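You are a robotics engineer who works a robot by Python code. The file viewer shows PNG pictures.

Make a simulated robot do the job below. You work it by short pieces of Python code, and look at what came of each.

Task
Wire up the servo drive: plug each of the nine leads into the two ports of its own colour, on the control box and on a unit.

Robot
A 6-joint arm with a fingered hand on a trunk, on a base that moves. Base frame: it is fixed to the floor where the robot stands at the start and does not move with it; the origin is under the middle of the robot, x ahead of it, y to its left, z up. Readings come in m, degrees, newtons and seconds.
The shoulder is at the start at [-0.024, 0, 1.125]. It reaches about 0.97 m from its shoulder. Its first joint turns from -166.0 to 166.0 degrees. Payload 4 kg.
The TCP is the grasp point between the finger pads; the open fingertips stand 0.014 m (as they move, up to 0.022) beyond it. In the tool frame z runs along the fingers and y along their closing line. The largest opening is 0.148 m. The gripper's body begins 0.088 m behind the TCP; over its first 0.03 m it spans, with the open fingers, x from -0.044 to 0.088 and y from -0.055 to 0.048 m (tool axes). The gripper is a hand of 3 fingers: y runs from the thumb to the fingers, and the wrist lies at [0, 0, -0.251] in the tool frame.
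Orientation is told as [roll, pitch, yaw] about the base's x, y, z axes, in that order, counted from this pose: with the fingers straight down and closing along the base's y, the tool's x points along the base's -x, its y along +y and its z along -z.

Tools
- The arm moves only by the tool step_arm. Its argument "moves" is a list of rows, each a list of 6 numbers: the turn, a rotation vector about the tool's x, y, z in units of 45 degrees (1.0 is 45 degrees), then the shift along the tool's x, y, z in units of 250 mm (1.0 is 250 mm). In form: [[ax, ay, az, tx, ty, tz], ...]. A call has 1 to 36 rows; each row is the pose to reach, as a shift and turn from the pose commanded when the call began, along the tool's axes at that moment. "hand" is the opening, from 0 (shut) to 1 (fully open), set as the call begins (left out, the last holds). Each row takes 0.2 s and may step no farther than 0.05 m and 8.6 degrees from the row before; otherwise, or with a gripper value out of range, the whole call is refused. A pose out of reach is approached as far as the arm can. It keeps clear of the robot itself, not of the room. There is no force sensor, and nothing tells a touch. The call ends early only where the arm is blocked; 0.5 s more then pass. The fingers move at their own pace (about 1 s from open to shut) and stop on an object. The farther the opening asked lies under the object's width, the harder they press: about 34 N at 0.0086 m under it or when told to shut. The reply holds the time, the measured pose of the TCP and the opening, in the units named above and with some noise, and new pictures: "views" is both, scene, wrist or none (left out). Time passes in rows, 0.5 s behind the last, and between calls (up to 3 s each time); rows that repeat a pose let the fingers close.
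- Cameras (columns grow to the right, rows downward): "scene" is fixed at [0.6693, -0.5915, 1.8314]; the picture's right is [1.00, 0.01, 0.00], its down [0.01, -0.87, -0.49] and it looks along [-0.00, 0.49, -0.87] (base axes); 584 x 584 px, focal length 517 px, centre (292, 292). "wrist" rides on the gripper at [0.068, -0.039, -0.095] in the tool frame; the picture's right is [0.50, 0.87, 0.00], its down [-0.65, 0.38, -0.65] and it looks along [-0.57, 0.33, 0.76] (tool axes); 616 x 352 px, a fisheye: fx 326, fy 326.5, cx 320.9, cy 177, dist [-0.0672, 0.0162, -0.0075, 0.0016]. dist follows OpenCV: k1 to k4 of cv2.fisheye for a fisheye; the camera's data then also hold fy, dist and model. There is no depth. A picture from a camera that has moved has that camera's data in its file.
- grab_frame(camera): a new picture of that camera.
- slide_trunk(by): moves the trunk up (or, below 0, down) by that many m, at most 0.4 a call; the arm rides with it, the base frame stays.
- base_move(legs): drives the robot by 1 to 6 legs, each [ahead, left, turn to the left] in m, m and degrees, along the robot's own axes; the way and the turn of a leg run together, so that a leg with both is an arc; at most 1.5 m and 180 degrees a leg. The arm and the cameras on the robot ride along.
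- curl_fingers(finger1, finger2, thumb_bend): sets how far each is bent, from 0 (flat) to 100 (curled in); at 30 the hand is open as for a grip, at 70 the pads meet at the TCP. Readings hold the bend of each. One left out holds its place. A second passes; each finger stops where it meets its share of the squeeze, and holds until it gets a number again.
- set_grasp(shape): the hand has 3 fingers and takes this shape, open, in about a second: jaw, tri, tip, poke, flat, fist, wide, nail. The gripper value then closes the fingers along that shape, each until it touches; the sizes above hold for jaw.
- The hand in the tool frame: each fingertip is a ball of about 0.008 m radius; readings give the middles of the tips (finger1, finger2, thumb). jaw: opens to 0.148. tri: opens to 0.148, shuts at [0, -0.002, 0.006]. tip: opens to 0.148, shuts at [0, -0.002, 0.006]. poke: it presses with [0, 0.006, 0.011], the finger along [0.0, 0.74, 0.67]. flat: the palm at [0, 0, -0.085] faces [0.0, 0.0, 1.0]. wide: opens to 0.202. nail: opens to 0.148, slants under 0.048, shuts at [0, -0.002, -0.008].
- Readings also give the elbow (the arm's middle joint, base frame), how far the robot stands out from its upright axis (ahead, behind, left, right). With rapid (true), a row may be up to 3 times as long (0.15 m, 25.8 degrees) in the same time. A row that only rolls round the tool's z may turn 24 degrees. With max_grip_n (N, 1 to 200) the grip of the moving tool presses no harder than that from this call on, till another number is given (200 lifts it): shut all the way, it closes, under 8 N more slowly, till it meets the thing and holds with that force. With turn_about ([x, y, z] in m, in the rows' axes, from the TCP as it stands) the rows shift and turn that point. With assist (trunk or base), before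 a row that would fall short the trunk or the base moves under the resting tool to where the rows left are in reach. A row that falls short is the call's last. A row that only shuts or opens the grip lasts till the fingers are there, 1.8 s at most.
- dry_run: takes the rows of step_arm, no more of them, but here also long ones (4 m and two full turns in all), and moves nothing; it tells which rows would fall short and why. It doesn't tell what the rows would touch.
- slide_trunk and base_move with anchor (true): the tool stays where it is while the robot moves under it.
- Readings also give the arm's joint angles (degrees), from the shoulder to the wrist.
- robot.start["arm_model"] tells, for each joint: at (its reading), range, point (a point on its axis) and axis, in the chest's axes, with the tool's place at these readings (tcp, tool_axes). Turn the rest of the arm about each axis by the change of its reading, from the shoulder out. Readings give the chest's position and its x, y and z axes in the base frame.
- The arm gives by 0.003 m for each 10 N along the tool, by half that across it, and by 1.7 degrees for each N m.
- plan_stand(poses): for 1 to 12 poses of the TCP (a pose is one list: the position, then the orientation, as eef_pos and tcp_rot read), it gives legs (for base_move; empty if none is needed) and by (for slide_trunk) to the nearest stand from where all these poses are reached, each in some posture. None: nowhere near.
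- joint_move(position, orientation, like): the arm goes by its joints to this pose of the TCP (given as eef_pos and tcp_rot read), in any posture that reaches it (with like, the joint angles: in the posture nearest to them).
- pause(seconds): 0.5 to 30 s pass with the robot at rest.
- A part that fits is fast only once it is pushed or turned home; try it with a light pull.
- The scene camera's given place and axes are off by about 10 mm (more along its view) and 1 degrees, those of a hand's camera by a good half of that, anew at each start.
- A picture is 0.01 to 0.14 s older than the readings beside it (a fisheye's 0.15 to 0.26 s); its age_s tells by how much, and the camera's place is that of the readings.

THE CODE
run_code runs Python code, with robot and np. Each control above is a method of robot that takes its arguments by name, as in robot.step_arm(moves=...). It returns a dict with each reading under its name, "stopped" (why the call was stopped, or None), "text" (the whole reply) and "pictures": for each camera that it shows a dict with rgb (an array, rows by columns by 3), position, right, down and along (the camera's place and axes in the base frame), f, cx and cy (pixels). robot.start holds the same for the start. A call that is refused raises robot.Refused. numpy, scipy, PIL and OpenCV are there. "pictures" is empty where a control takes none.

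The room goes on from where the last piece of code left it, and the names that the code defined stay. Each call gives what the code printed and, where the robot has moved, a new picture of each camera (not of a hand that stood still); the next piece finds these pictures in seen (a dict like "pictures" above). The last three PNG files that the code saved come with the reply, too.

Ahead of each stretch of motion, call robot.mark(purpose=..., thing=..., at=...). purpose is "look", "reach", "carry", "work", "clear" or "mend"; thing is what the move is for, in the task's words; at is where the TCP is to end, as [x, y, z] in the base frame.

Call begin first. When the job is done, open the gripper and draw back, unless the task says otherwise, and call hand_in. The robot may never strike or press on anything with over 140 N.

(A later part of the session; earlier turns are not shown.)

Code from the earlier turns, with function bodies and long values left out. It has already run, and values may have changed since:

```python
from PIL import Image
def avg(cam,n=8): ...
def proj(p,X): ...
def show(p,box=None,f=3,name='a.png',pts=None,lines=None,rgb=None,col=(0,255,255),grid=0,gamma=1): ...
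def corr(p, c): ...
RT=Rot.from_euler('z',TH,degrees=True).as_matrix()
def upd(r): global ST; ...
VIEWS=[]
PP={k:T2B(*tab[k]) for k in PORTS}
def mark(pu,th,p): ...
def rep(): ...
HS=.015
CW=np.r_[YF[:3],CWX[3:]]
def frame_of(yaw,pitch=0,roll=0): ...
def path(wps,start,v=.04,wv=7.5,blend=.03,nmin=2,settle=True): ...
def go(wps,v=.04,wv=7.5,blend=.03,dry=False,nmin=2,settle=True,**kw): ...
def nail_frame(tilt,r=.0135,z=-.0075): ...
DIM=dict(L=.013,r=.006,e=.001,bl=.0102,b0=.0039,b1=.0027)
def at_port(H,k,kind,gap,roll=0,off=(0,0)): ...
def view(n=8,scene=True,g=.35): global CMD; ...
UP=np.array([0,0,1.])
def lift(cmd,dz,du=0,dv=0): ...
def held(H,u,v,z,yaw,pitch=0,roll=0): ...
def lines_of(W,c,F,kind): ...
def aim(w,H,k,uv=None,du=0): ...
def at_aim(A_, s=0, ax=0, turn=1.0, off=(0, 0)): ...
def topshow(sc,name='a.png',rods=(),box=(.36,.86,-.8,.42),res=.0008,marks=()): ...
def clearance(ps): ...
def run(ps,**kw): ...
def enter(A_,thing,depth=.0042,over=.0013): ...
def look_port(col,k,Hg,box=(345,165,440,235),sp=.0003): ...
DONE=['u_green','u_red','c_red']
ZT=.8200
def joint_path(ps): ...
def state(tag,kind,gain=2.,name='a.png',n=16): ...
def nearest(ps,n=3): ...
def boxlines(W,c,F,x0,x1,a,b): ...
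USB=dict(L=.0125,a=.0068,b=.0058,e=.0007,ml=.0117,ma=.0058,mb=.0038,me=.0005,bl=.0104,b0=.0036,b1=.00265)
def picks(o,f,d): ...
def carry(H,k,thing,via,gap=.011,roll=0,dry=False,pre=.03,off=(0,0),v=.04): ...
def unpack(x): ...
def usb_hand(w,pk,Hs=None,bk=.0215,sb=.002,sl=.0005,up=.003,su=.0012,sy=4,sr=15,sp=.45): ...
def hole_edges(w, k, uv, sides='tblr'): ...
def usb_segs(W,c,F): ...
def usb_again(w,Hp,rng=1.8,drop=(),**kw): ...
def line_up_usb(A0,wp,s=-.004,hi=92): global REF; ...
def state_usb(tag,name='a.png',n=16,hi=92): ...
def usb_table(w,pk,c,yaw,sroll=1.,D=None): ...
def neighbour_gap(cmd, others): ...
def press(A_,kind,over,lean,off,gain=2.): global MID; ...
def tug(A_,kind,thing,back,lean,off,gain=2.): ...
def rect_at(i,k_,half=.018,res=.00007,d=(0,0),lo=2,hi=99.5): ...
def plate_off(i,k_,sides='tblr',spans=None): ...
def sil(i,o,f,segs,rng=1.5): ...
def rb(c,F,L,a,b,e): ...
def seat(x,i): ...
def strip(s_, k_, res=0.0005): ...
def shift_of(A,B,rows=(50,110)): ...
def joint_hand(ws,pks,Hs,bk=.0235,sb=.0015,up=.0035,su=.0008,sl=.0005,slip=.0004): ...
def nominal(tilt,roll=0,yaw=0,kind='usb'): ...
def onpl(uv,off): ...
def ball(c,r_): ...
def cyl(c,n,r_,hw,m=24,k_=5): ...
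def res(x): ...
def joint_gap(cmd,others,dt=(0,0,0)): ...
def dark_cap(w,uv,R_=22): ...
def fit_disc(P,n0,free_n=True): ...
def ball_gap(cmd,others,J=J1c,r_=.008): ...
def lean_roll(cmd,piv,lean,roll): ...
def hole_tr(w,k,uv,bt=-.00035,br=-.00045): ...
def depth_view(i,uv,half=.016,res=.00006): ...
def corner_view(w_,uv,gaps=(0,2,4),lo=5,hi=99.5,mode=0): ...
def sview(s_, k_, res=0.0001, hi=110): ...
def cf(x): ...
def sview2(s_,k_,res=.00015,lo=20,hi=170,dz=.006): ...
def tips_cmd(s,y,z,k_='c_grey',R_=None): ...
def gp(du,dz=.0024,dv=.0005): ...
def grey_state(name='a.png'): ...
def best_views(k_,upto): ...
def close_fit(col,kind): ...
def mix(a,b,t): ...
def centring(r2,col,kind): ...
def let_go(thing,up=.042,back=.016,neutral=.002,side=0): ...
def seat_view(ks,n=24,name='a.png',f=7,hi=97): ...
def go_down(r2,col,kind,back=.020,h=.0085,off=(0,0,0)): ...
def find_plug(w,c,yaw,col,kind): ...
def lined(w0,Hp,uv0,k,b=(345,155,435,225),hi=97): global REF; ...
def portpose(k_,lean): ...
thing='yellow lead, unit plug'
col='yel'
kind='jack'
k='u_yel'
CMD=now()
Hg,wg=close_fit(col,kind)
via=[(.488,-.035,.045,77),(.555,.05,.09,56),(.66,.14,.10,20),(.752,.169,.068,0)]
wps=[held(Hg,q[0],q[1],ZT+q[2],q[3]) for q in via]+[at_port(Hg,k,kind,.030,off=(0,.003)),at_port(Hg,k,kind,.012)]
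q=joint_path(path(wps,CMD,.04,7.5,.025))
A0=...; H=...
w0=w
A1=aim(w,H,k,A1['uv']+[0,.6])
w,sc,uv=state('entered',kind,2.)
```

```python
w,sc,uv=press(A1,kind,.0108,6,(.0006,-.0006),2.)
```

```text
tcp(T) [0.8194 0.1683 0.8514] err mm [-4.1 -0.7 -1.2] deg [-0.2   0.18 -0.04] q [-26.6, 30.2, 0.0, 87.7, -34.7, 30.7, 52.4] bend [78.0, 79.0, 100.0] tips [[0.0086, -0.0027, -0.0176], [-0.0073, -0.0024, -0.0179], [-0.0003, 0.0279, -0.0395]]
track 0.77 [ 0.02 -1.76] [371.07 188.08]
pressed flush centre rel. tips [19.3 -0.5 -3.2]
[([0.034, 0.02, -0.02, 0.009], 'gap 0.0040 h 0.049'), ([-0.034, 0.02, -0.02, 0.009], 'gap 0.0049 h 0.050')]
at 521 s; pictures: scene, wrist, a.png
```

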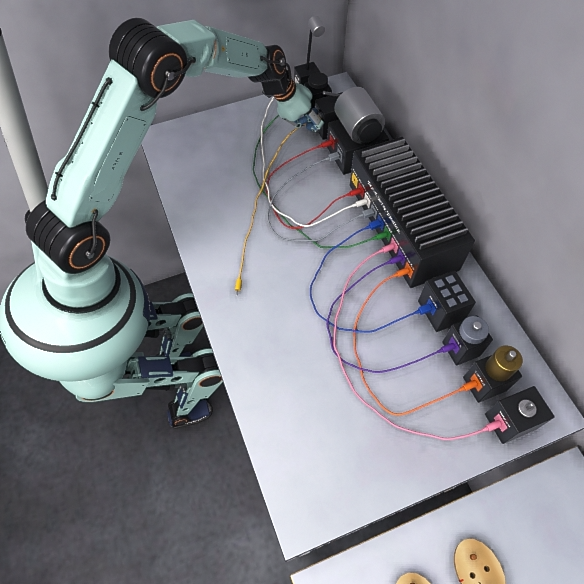

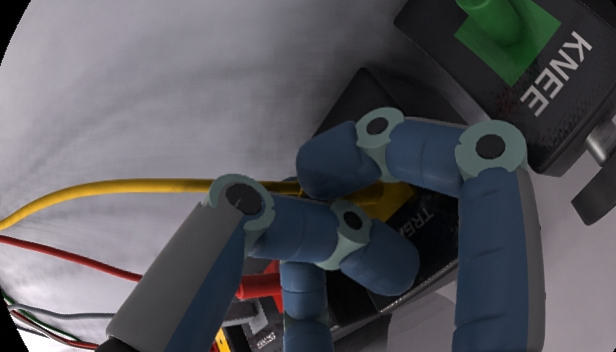

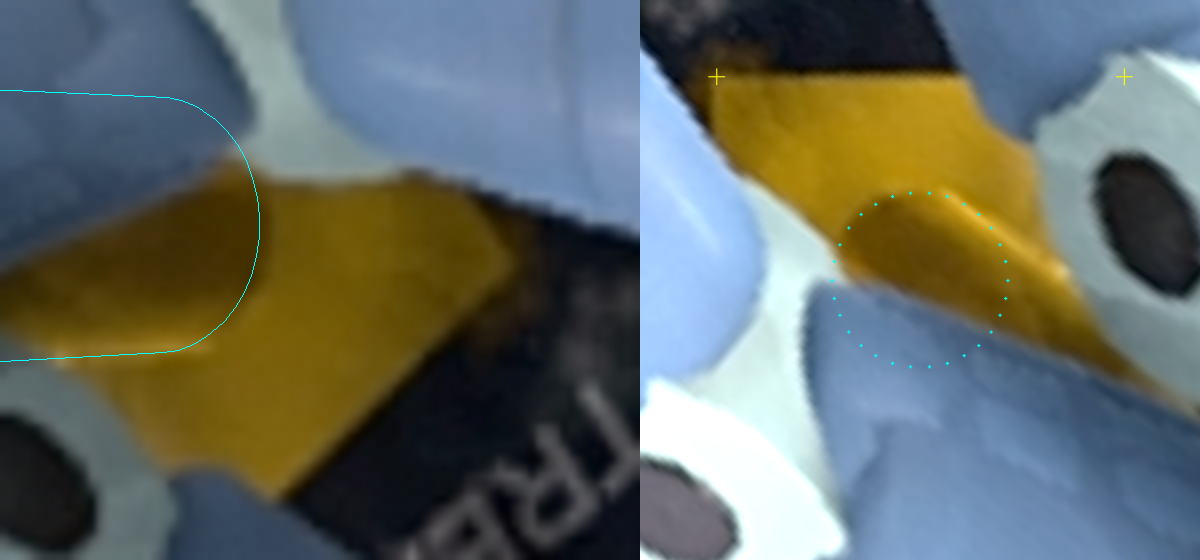

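```python
w,sc,uv=tug(A1,kind,thing,.0016,6,(.0004,-.0003),2.)
```

```text
tcp(T) [0.8125 0.168  0.8529] err mm [ 1.3 -0.9  0. ] deg [-0.12  0.44 -0.01] q [-26.9, 29.2, 0.0, 89.4, -35.5, 30.2, 53.6] bend [76.0, 77.0, 100.0] tips [[0.0093, 0.0011, -0.0153], [-0.0083, 0.0025, -0.0149], [-0.0003, 0.0279, -0.0395]]
track 0.88 [-0.44 -0.71] [381.56 187.4 ]
pulled flush centre rel. tips [21.1 -0.3 -3.5]
at 522 s; pictures: scene, wrist, a.png
```

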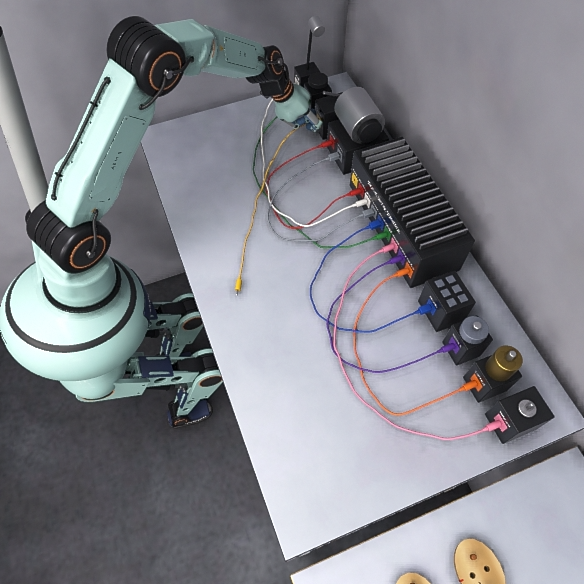

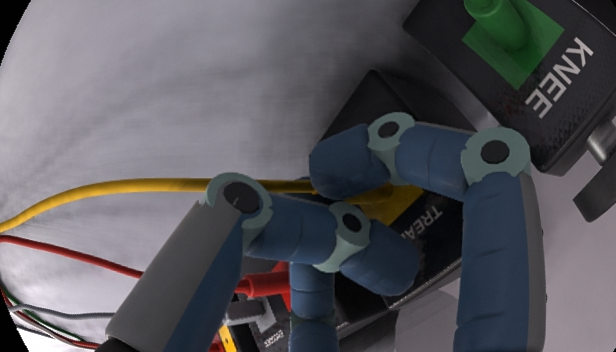

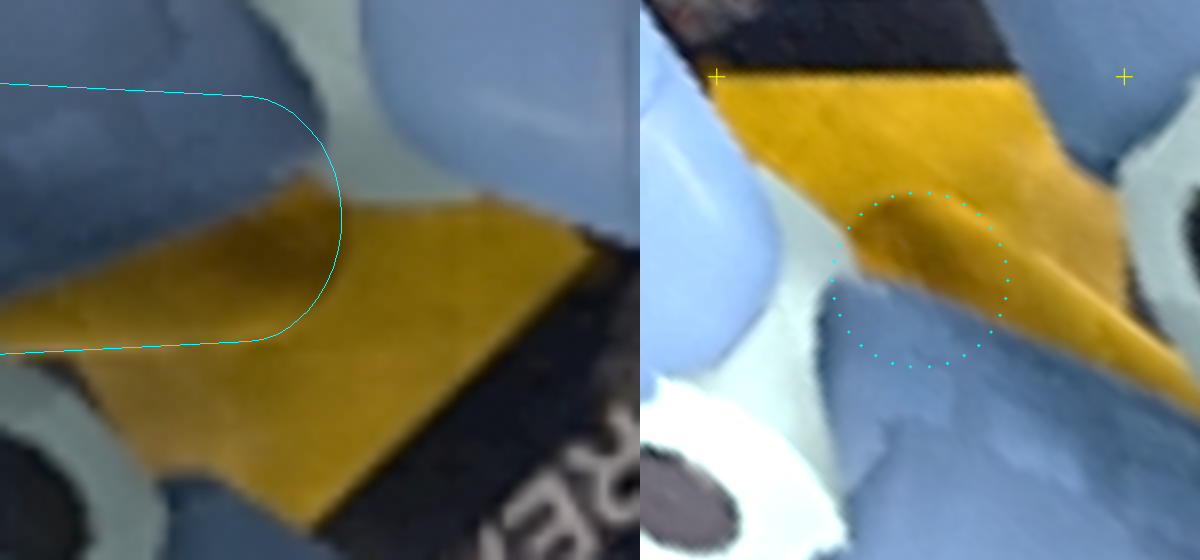

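```python
let_go(thing,up=.044,back=.008); DONE.append(k); w,sc=seat_view(['u_yel','u_grey'],n=40)
```

```text
tcp(T) [0.8057 0.1687 0.897 ] err mm [ 0.6 -0.2  0.1] deg [-0.18 -0.13  0.06] q [-27.8, 24.9, 0.0, 89.3, -33.1, 34.1, 50.9] bend [69.0, 69.0, 58.0] tips [[0.0171, 0.01, -0.0079], [-0.0172, 0.0091, -0.0088], [0.0004, -0.0191, -0.008]]
at 524 s; pictures: scene, wrist, a.png
```

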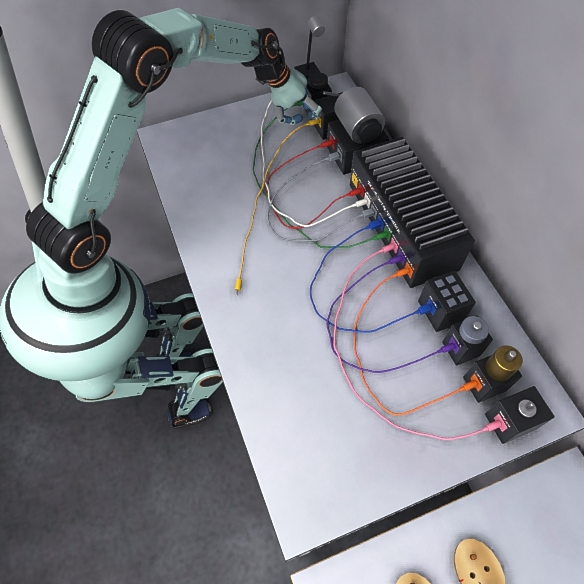

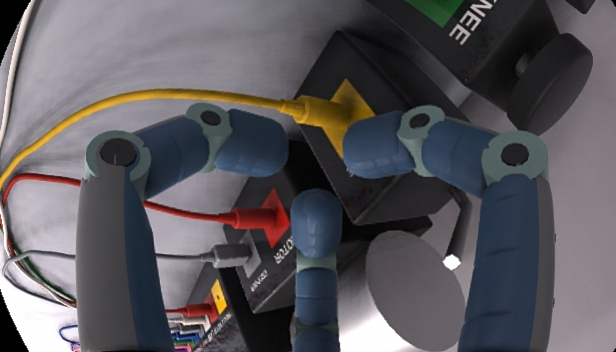

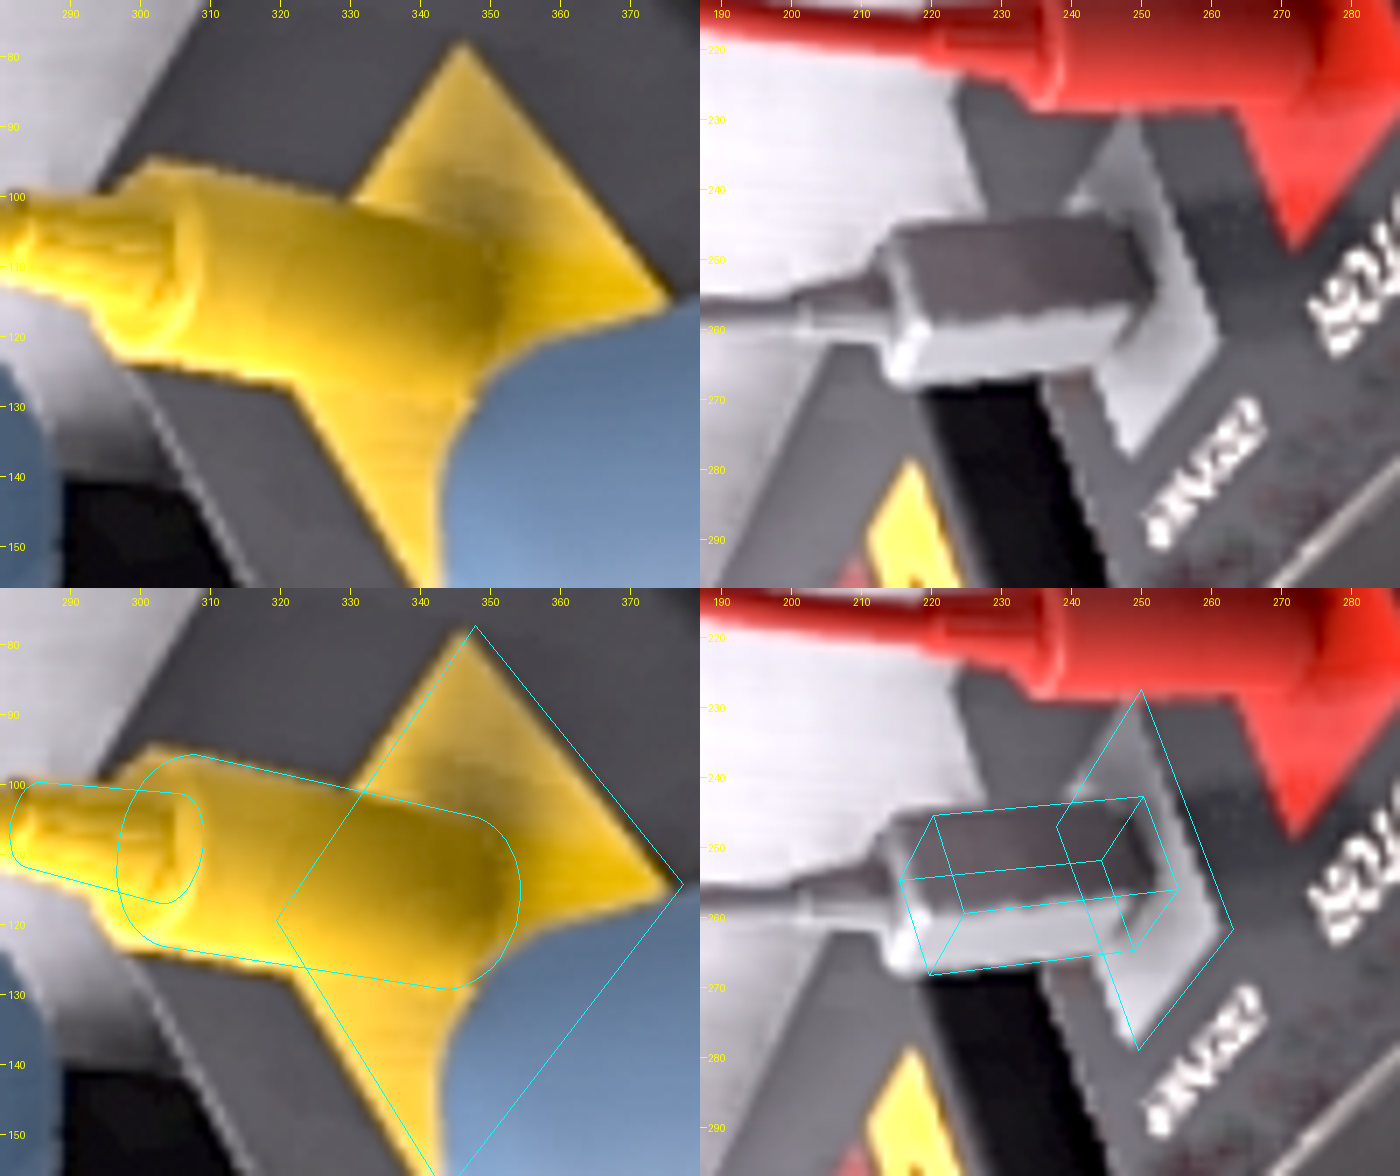

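```python
def seat_crop(w,q,f=7,hi=97,hw=50,hh=36,lo=1):
    W=corr(w,CW); c_=proj(W,PP[q]-RT[:,0]*.01)[0]; x0=int(np.clip(c_[0]-hw,0,616-2*hw)); y0=int(np.clip(c_[1]-hh,0,352-2*hh)); b=(x0,y0,x0+2*hw,y0+2*hh)
    L_=boxlines(W,PP[q]-RT[:,0]*USB['L'],frame_of(0),-USB['L'],USB['L'],USB['a'],USB['b']) if q[2:] in('bl','grey') else lines_of(W,PP[q]-RT[:,0]*DIM['L'],frame_of(0),'barrel')[:2]
    L_=L_+[proj(W,np.array([PP[q]+HS*(a*RT[:,1]+b_*UP) for a,b_ in((1,1),(1,-1),(-1,-1),(-1,1),(1,1))]))]
    def one(l):
        a=w['f32'][b[1]:b[3],b[0]:b[2]]; h=np.percentile(a.max(2),hi); g_=np.clip(w['f32']/h,0,1)**.8*255
        return np.array(show(w,b,f,None,rgb=g_.astype(np.uint8),lines=l,grid=10))
    return np.vstack([one(None),one(L_)])
w_uy=w
Image.fromarray(np.hstack([seat_crop(w,'u_red',8,90),seat_crop(VIEWS[-5][0],'u_green',8,92)])).save('a.png')
topshow(avg('scene',6),'b.png')
```

```text
at 524 s; pictures: a.png, b.png
```

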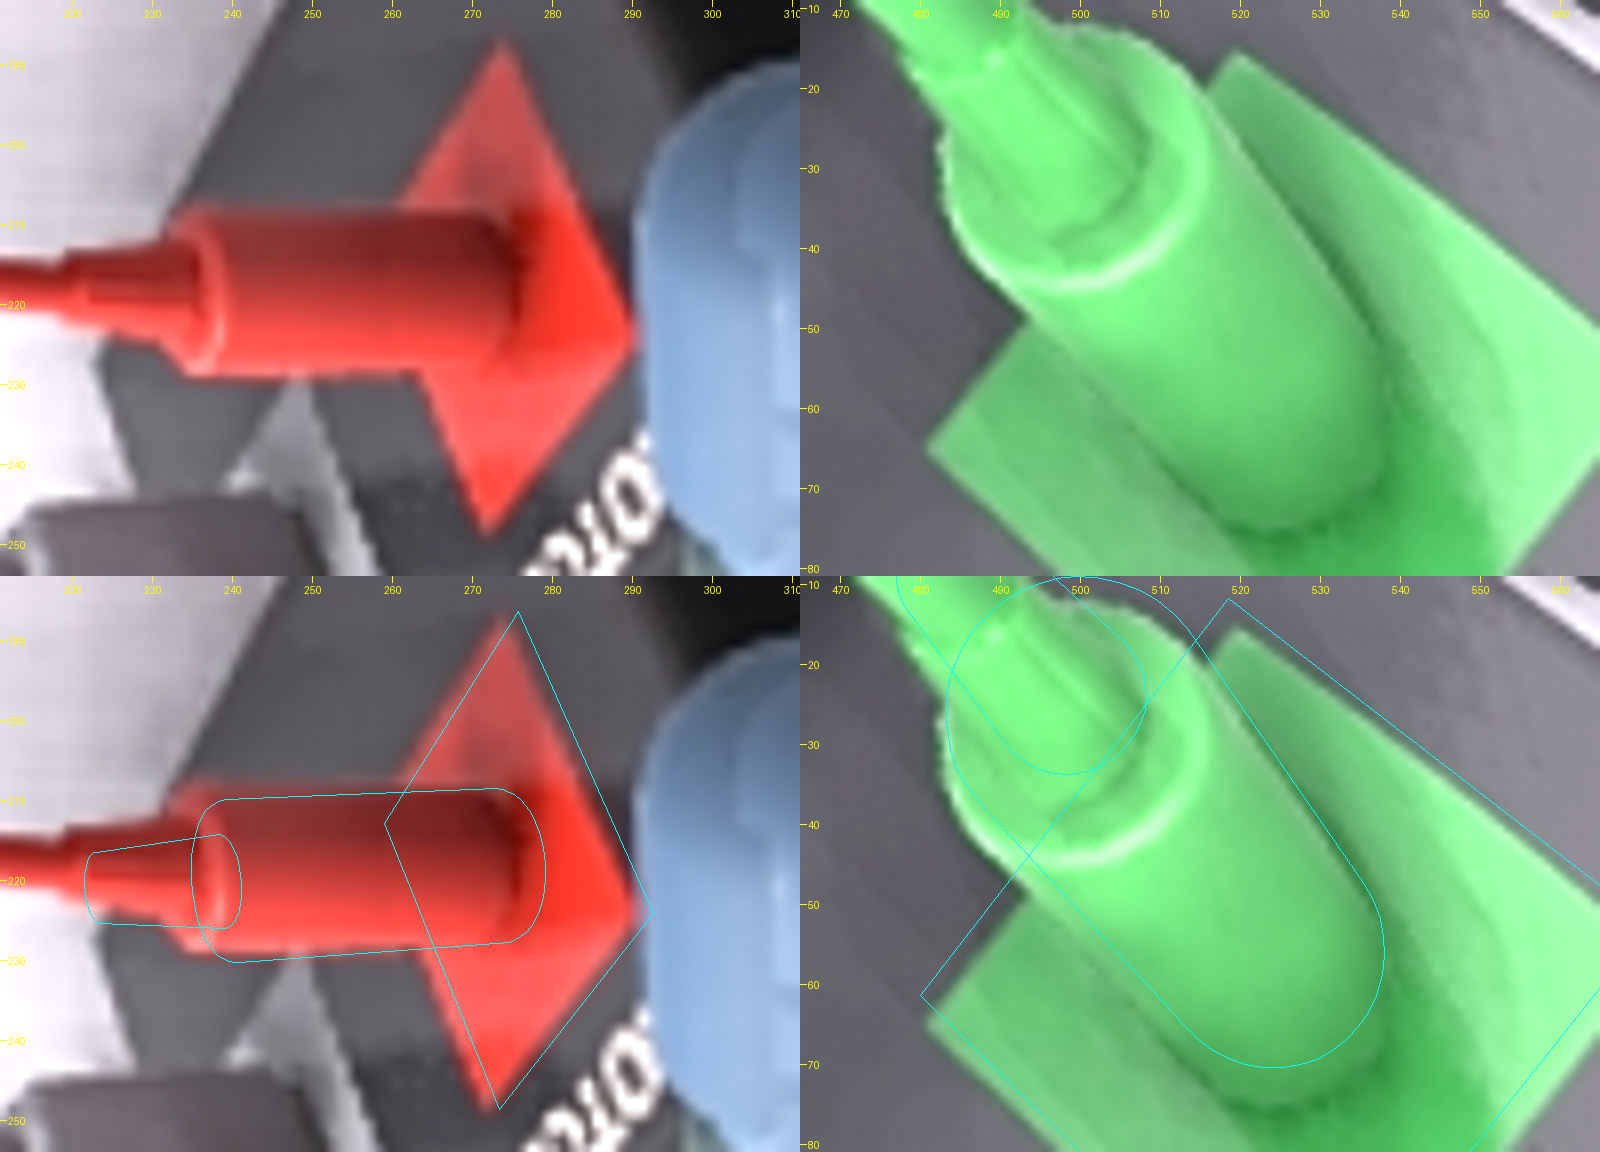

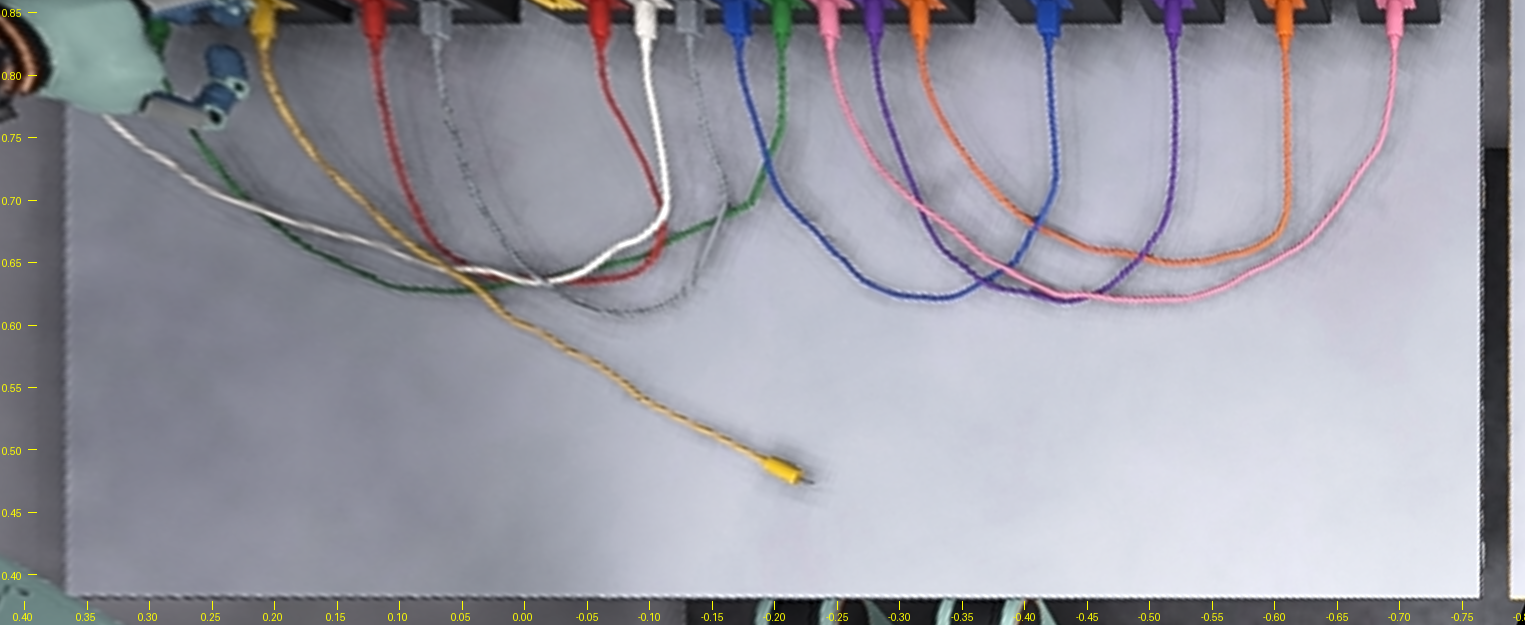

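```python
for q in DONE:
    out=[]
    for i in range(171,len(VIEWS)):
        w_=VIEWS[i][0]; W_=corr(w_,CW); d=W_['position']-PP[q]; uv=proj(W_,np.array([PP[q],PP[q]-.026*RT[:,0]]))
        if (uv[:,0]>20).all() and (uv[:,0]<596).all() and (uv[:,1]>12).all() and (uv[:,1]<340).all() and -d@W_['along']>0:
            px=np.linalg.norm(uv[0]-proj(W_,PP[q]-.001*RT[:,0])[0])
            if px>.75: out.append((i,round(px,1),uv[0].round(0).astype(int).tolist()))
    print(q,out[-9:])
```

```text
u_green [(226, np.float64(1.1), [538, 66]), (227, np.float64(1.3), [524, 56])]
u_red [(226, np.float64(1.3), [325, 282]), (227, np.float64(1.4), [311, 283]), (228, np.float64(1.4), [305, 283]), (229, np.float64(1.5), [282, 284]), (230, np.float64(1.4), [292, 280]), (231, np.float64(1.3), [274, 218])]
c_red [(174, np.float64(0.8), [478, 39]), (175, np.float64(0.8), [472, 33]), (176, np.float64(0.8), [473, 36]), (177, np.float64(0.9), [474, 33]), (178, np.float64(0.8), [474, 35]), (179, np.float64(0.8), [481, 37]), (180, np.float64(0.8), [474, 40]), (183, np.float64(0.9), [469, 32]), (231, np.float64(0.9), [212, 309])]
c_green [(182, np.float64(1.3), [299, 233]), (183, np.float64(1.2), [305, 230]), (184, np.float64(1.2), [279, 178]), (211, np.float64(1.0), [467, 129]), (212, np.float64(1.2), [453, 122]), (213, np.float64(1.4), [448, 118]), (214, np.float64(1.4), [423, 103]), (215, np.float64(1.3), [432, 111]), (216, np.float64(1.4), [379, 47])]
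c_wh [(177, np.float64(0.9), [426, 93]), (178, np.float64(0.9), [427, 94]), (179, np.float64(0.8), [434, 94]), (180, np.float64(0.8), [427, 98]), (181, np.float64(1.0), [417, 91]), (182, np.float64(1.0), [417, 92]), (183, np.float64(0.9), [421, 91]), (184, np.float64(1.1), [372, 43]), (231, np.float64(0.8), [206, 319])]
u_white []
u_or [(195, np.float64(1.2), [541, 55]), (196, np.float64(1.4), [539, 62])]
c_or [(182, np.float64(1.0), [241, 300]), (183, np.float64(1.0), [246, 297]), (184, np.float64(1.0), [229, 256]), (211, np.float64(1.3), [339, 254]), (212, np.float64(1.4), [327, 252]), (213, np.float64(1.5), [317, 256]), (214, np.float64(1.5), [295, 252]), (215, np.float64(1.4), [305, 253]), (216, np.float64(1.3), [282, 189])]
u_bl [(182, np.float64(0.8), [213, 331]), (183, np.float64(0.8), [217, 329]), (184, np.float64(0.8), [204, 297]), (211, np.float64(1.1), [275, 309]), (212, np.float64(1.1), [267, 307]), (213, np.float64(1.1), [258, 311]), (214, np.float64(1.1), [243, 309]), (215, np.float64(1.1), [250, 309]), (216, np.float64(1.0), [236, 260])]
c_bl [(180, np.float64(1.2), [343, 197]), (181, np.float64(1.3), [332, 195]), (182, np.float64(1.3), [331, 196]), (183, np.float64(1.2), [336, 193]), (184, np.float64(1.2), [305, 140]), (211, np.float64(1.0), [518, 71]), (212, np.float64(1.2), [506, 61]), (213, np.float64(1.4), [504, 51]), (215, np.float64(1.2), [488, 41])]
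u_pur [(212, np.float64(0.9), [236, 334]), (216, np.float64(0.8), [213, 297])]
c_pur [(182, np.float64(1.1), [256, 283]), (183, np.float64(1.1), [261, 280]), (184, np.float64(1.0), [242, 235]), (211, np.float64(1.3), [374, 222]), (212, np.float64(1.4), [361, 219]), (213, np.float64(1.5), [351, 222]), (214, np.float64(1.6), [327, 216]), (215, np.float64(1.5), [338, 218]), (216, np.float64(1.4), [308, 150])]
u_grey [(226, np.float64(1.2), [291, 310]), (227, np.float64(1.2), [279, 310]), (228, np.float64(1.3), [274, 311]), (229, np.float64(1.3), [254, 311]), (230, np.float64(1.3), [262, 308]), (231, np.float64(1.2), [250, 254])]
c_grey [(176, np.float64(1.1), [380, 150]), (177, np.float64(1.1), [379, 150]), (178, np.float64(1.1), [381, 148]), (179, np.float64(1.0), [388, 148]), (180, np.float64(1.0), [382, 152]), (181, np.float64(1.2), [371, 148]), (182, np.float64(1.2), [370, 149]), (183, np.float64(1.1), [375, 147]), (184, np.float64(1.1), [336, 94])]
u_pink [(195, np.float64(1.2), [417, 191]), (196, np.float64(1.4), [404, 197]), (197, np.float64(1.5), [397, 198]), (198, np.float64(1.6), [368, 186]), (199, np.float64(1.4), [378, 191]), (200, np.float64(1.4), [384, 191]), (201, np.float64(1.3), [364, 130])]
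c_pink [(182, np.float64(1.2), [275, 261]), (183, np.float64(1.2), [280, 258]), (184, np.float64(1.1), [258, 210]), (211, np.float64(1.2), [418, 180]), (212, np.float64(1.4), [403, 176]), (213, np.float64(1.5), [395, 176]), (214, np.float64(1.6), [370, 167]), (215, np.float64(1.5), [380, 171]), (216, np.float64(1.4), [340, 103])]
u_yel [(226, np.float64(1.2), [421, 195]), (227, np.float64(1.4), [404, 193]), (228, np.float64(1.5), [400, 192]), (229, np.float64(1.7), [373, 188]), (230, np.float64(1.5), [383, 184]), (231, np.float64(1.5), [346, 117])]
at 524 s; pictures: none, as the robot has not moved
```

```python
V=lambda i:VIEWS[i][0]
Image.fromarray(np.hstack([seat_crop(V(216),'c_pur',7,92,38,32),seat_crop(V(216),'c_or',7,92,38,32),seat_crop(V(216),'u_bl',7,85,38,32)])).save('a.png')
Image.fromarray(np.hstack([seat_crop(V(216),'u_pur',10,85,26,22),seat_crop(V(211),'u_bl',10,85,26,22),seat_crop(V(231),'c_red',10,85,26,22)])).save('b.png')
Image.fromarray(np.hstack([seat_crop(V(195),'u_or',5,92,50,48),seat_crop(V(211),'c_bl',5,92,50,48),seat_crop(V(184),'c_wh',5,97,50,48)])).save('c.png')
```

```text
at 524 s; pictures: a.png, b.png, c.png
```

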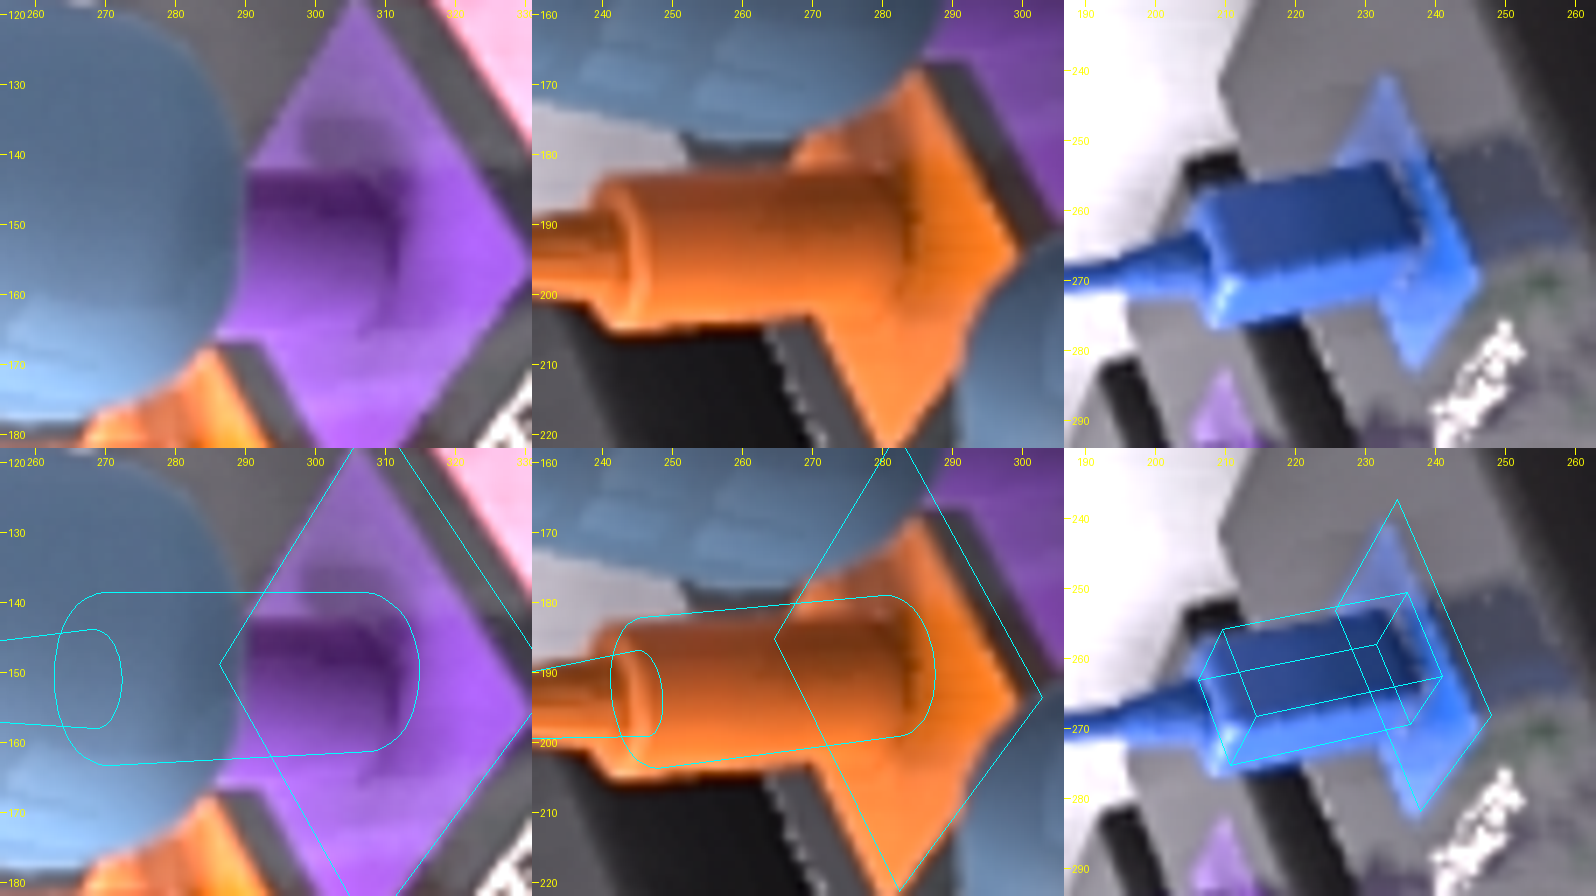

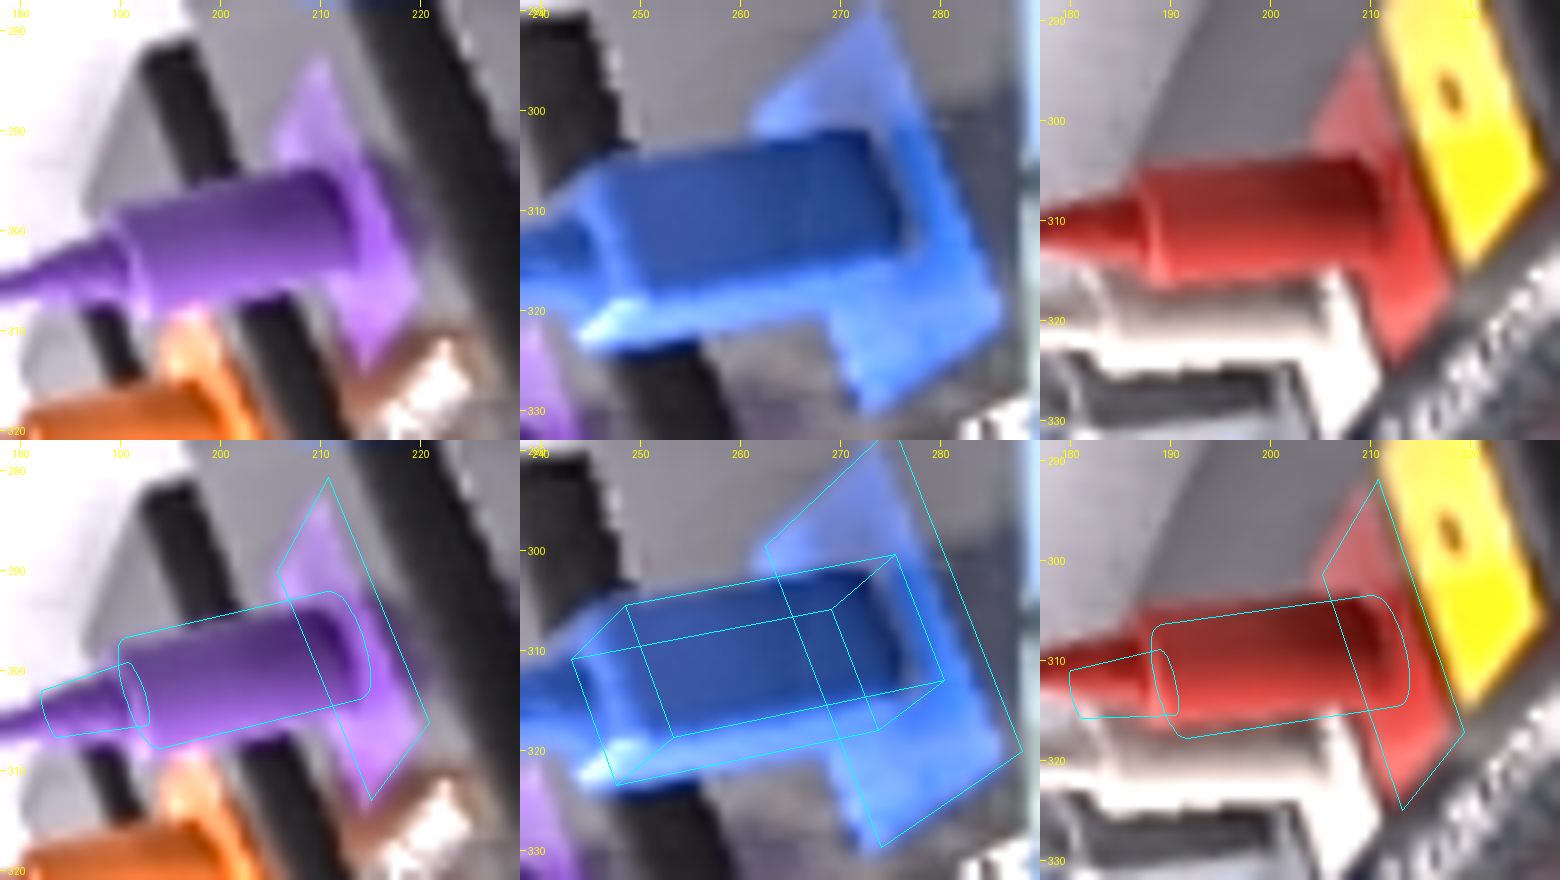

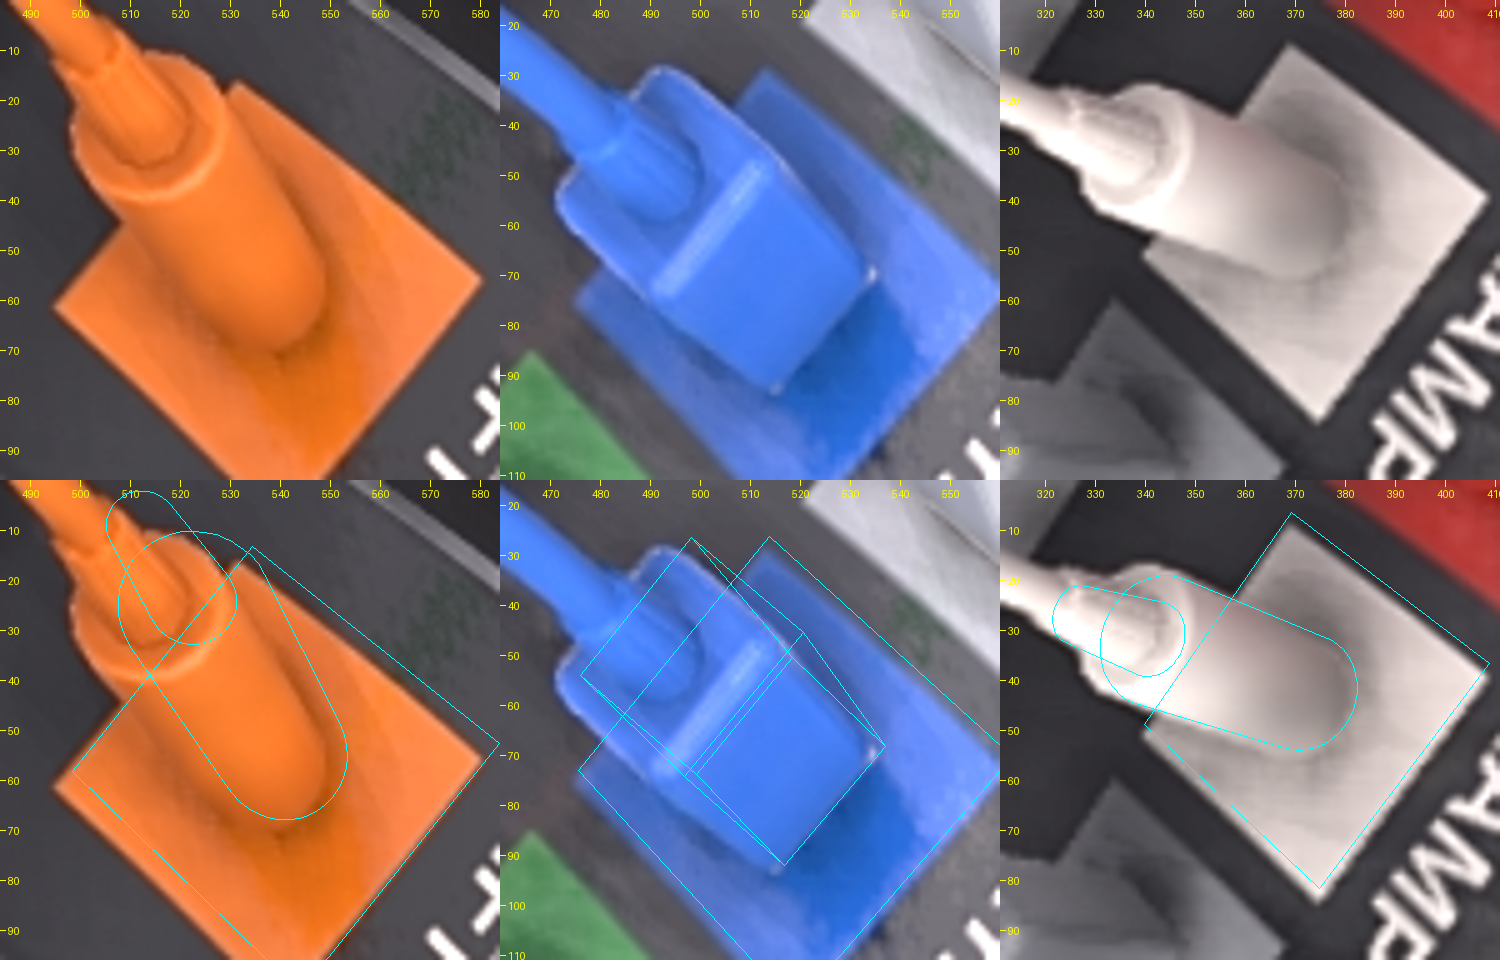

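```python
tipm=np.array([0,.003,.006])
def tcmd(k_,s,y,z,t=34): R_=RT@nail_frame(t)[1].T; return PP[k_]-s*RT[:,0]+y*RT[:,1]+z*UP-R_@tipm,R_
k='u_grey'; thing='grey lead, unit plug'
hv=tcmd(k,.045,0,.034); ps=path([lift(mix(CMD,hv,.5),.008,-.008),hv],CMD,.035,4,.02); clearance(ps); joint_path(ps)
mark('mend',thing,tcmd(k,.036,0,0)[0]); run(ps); upd(robot.curl_fingers(finger1=65,finger2=65,thumb_bend=100)); rep()
vi,w,sc=view(30,True); Image.fromarray(np.hstack([seat_crop(w,k,8,92,50,42),seat_crop(w,'u_red',8,92,50,42)])).save('a.png')
```

```text
clear: box 0.020 table 0.081 wall 0.161 rows 8
min |j5| 17 max step [3. 3. 5. 1. 4. 1.] range [-27.  14.  91. -38.  17.  47.] [-14.  24. 108. -33.  33.  51.] err 0.0
tcp(T) [0.7911 0.0343 0.9005] err mm [ 0.9 -1.4 -0.1] deg [-0.08  0.1  -0.09] q [-14.2, 14.5, 0.0, 107.7, -37.5, 16.9, 46.4] bend [66.0, 66.0, 100.0] tips [[0.0135, 0.0072, 0.0065], [-0.0141, 0.0074, 0.0058], [-0.0004, 0.0273, -0.0371]]
at 527 s; pictures: scene, wrist, a.png
```

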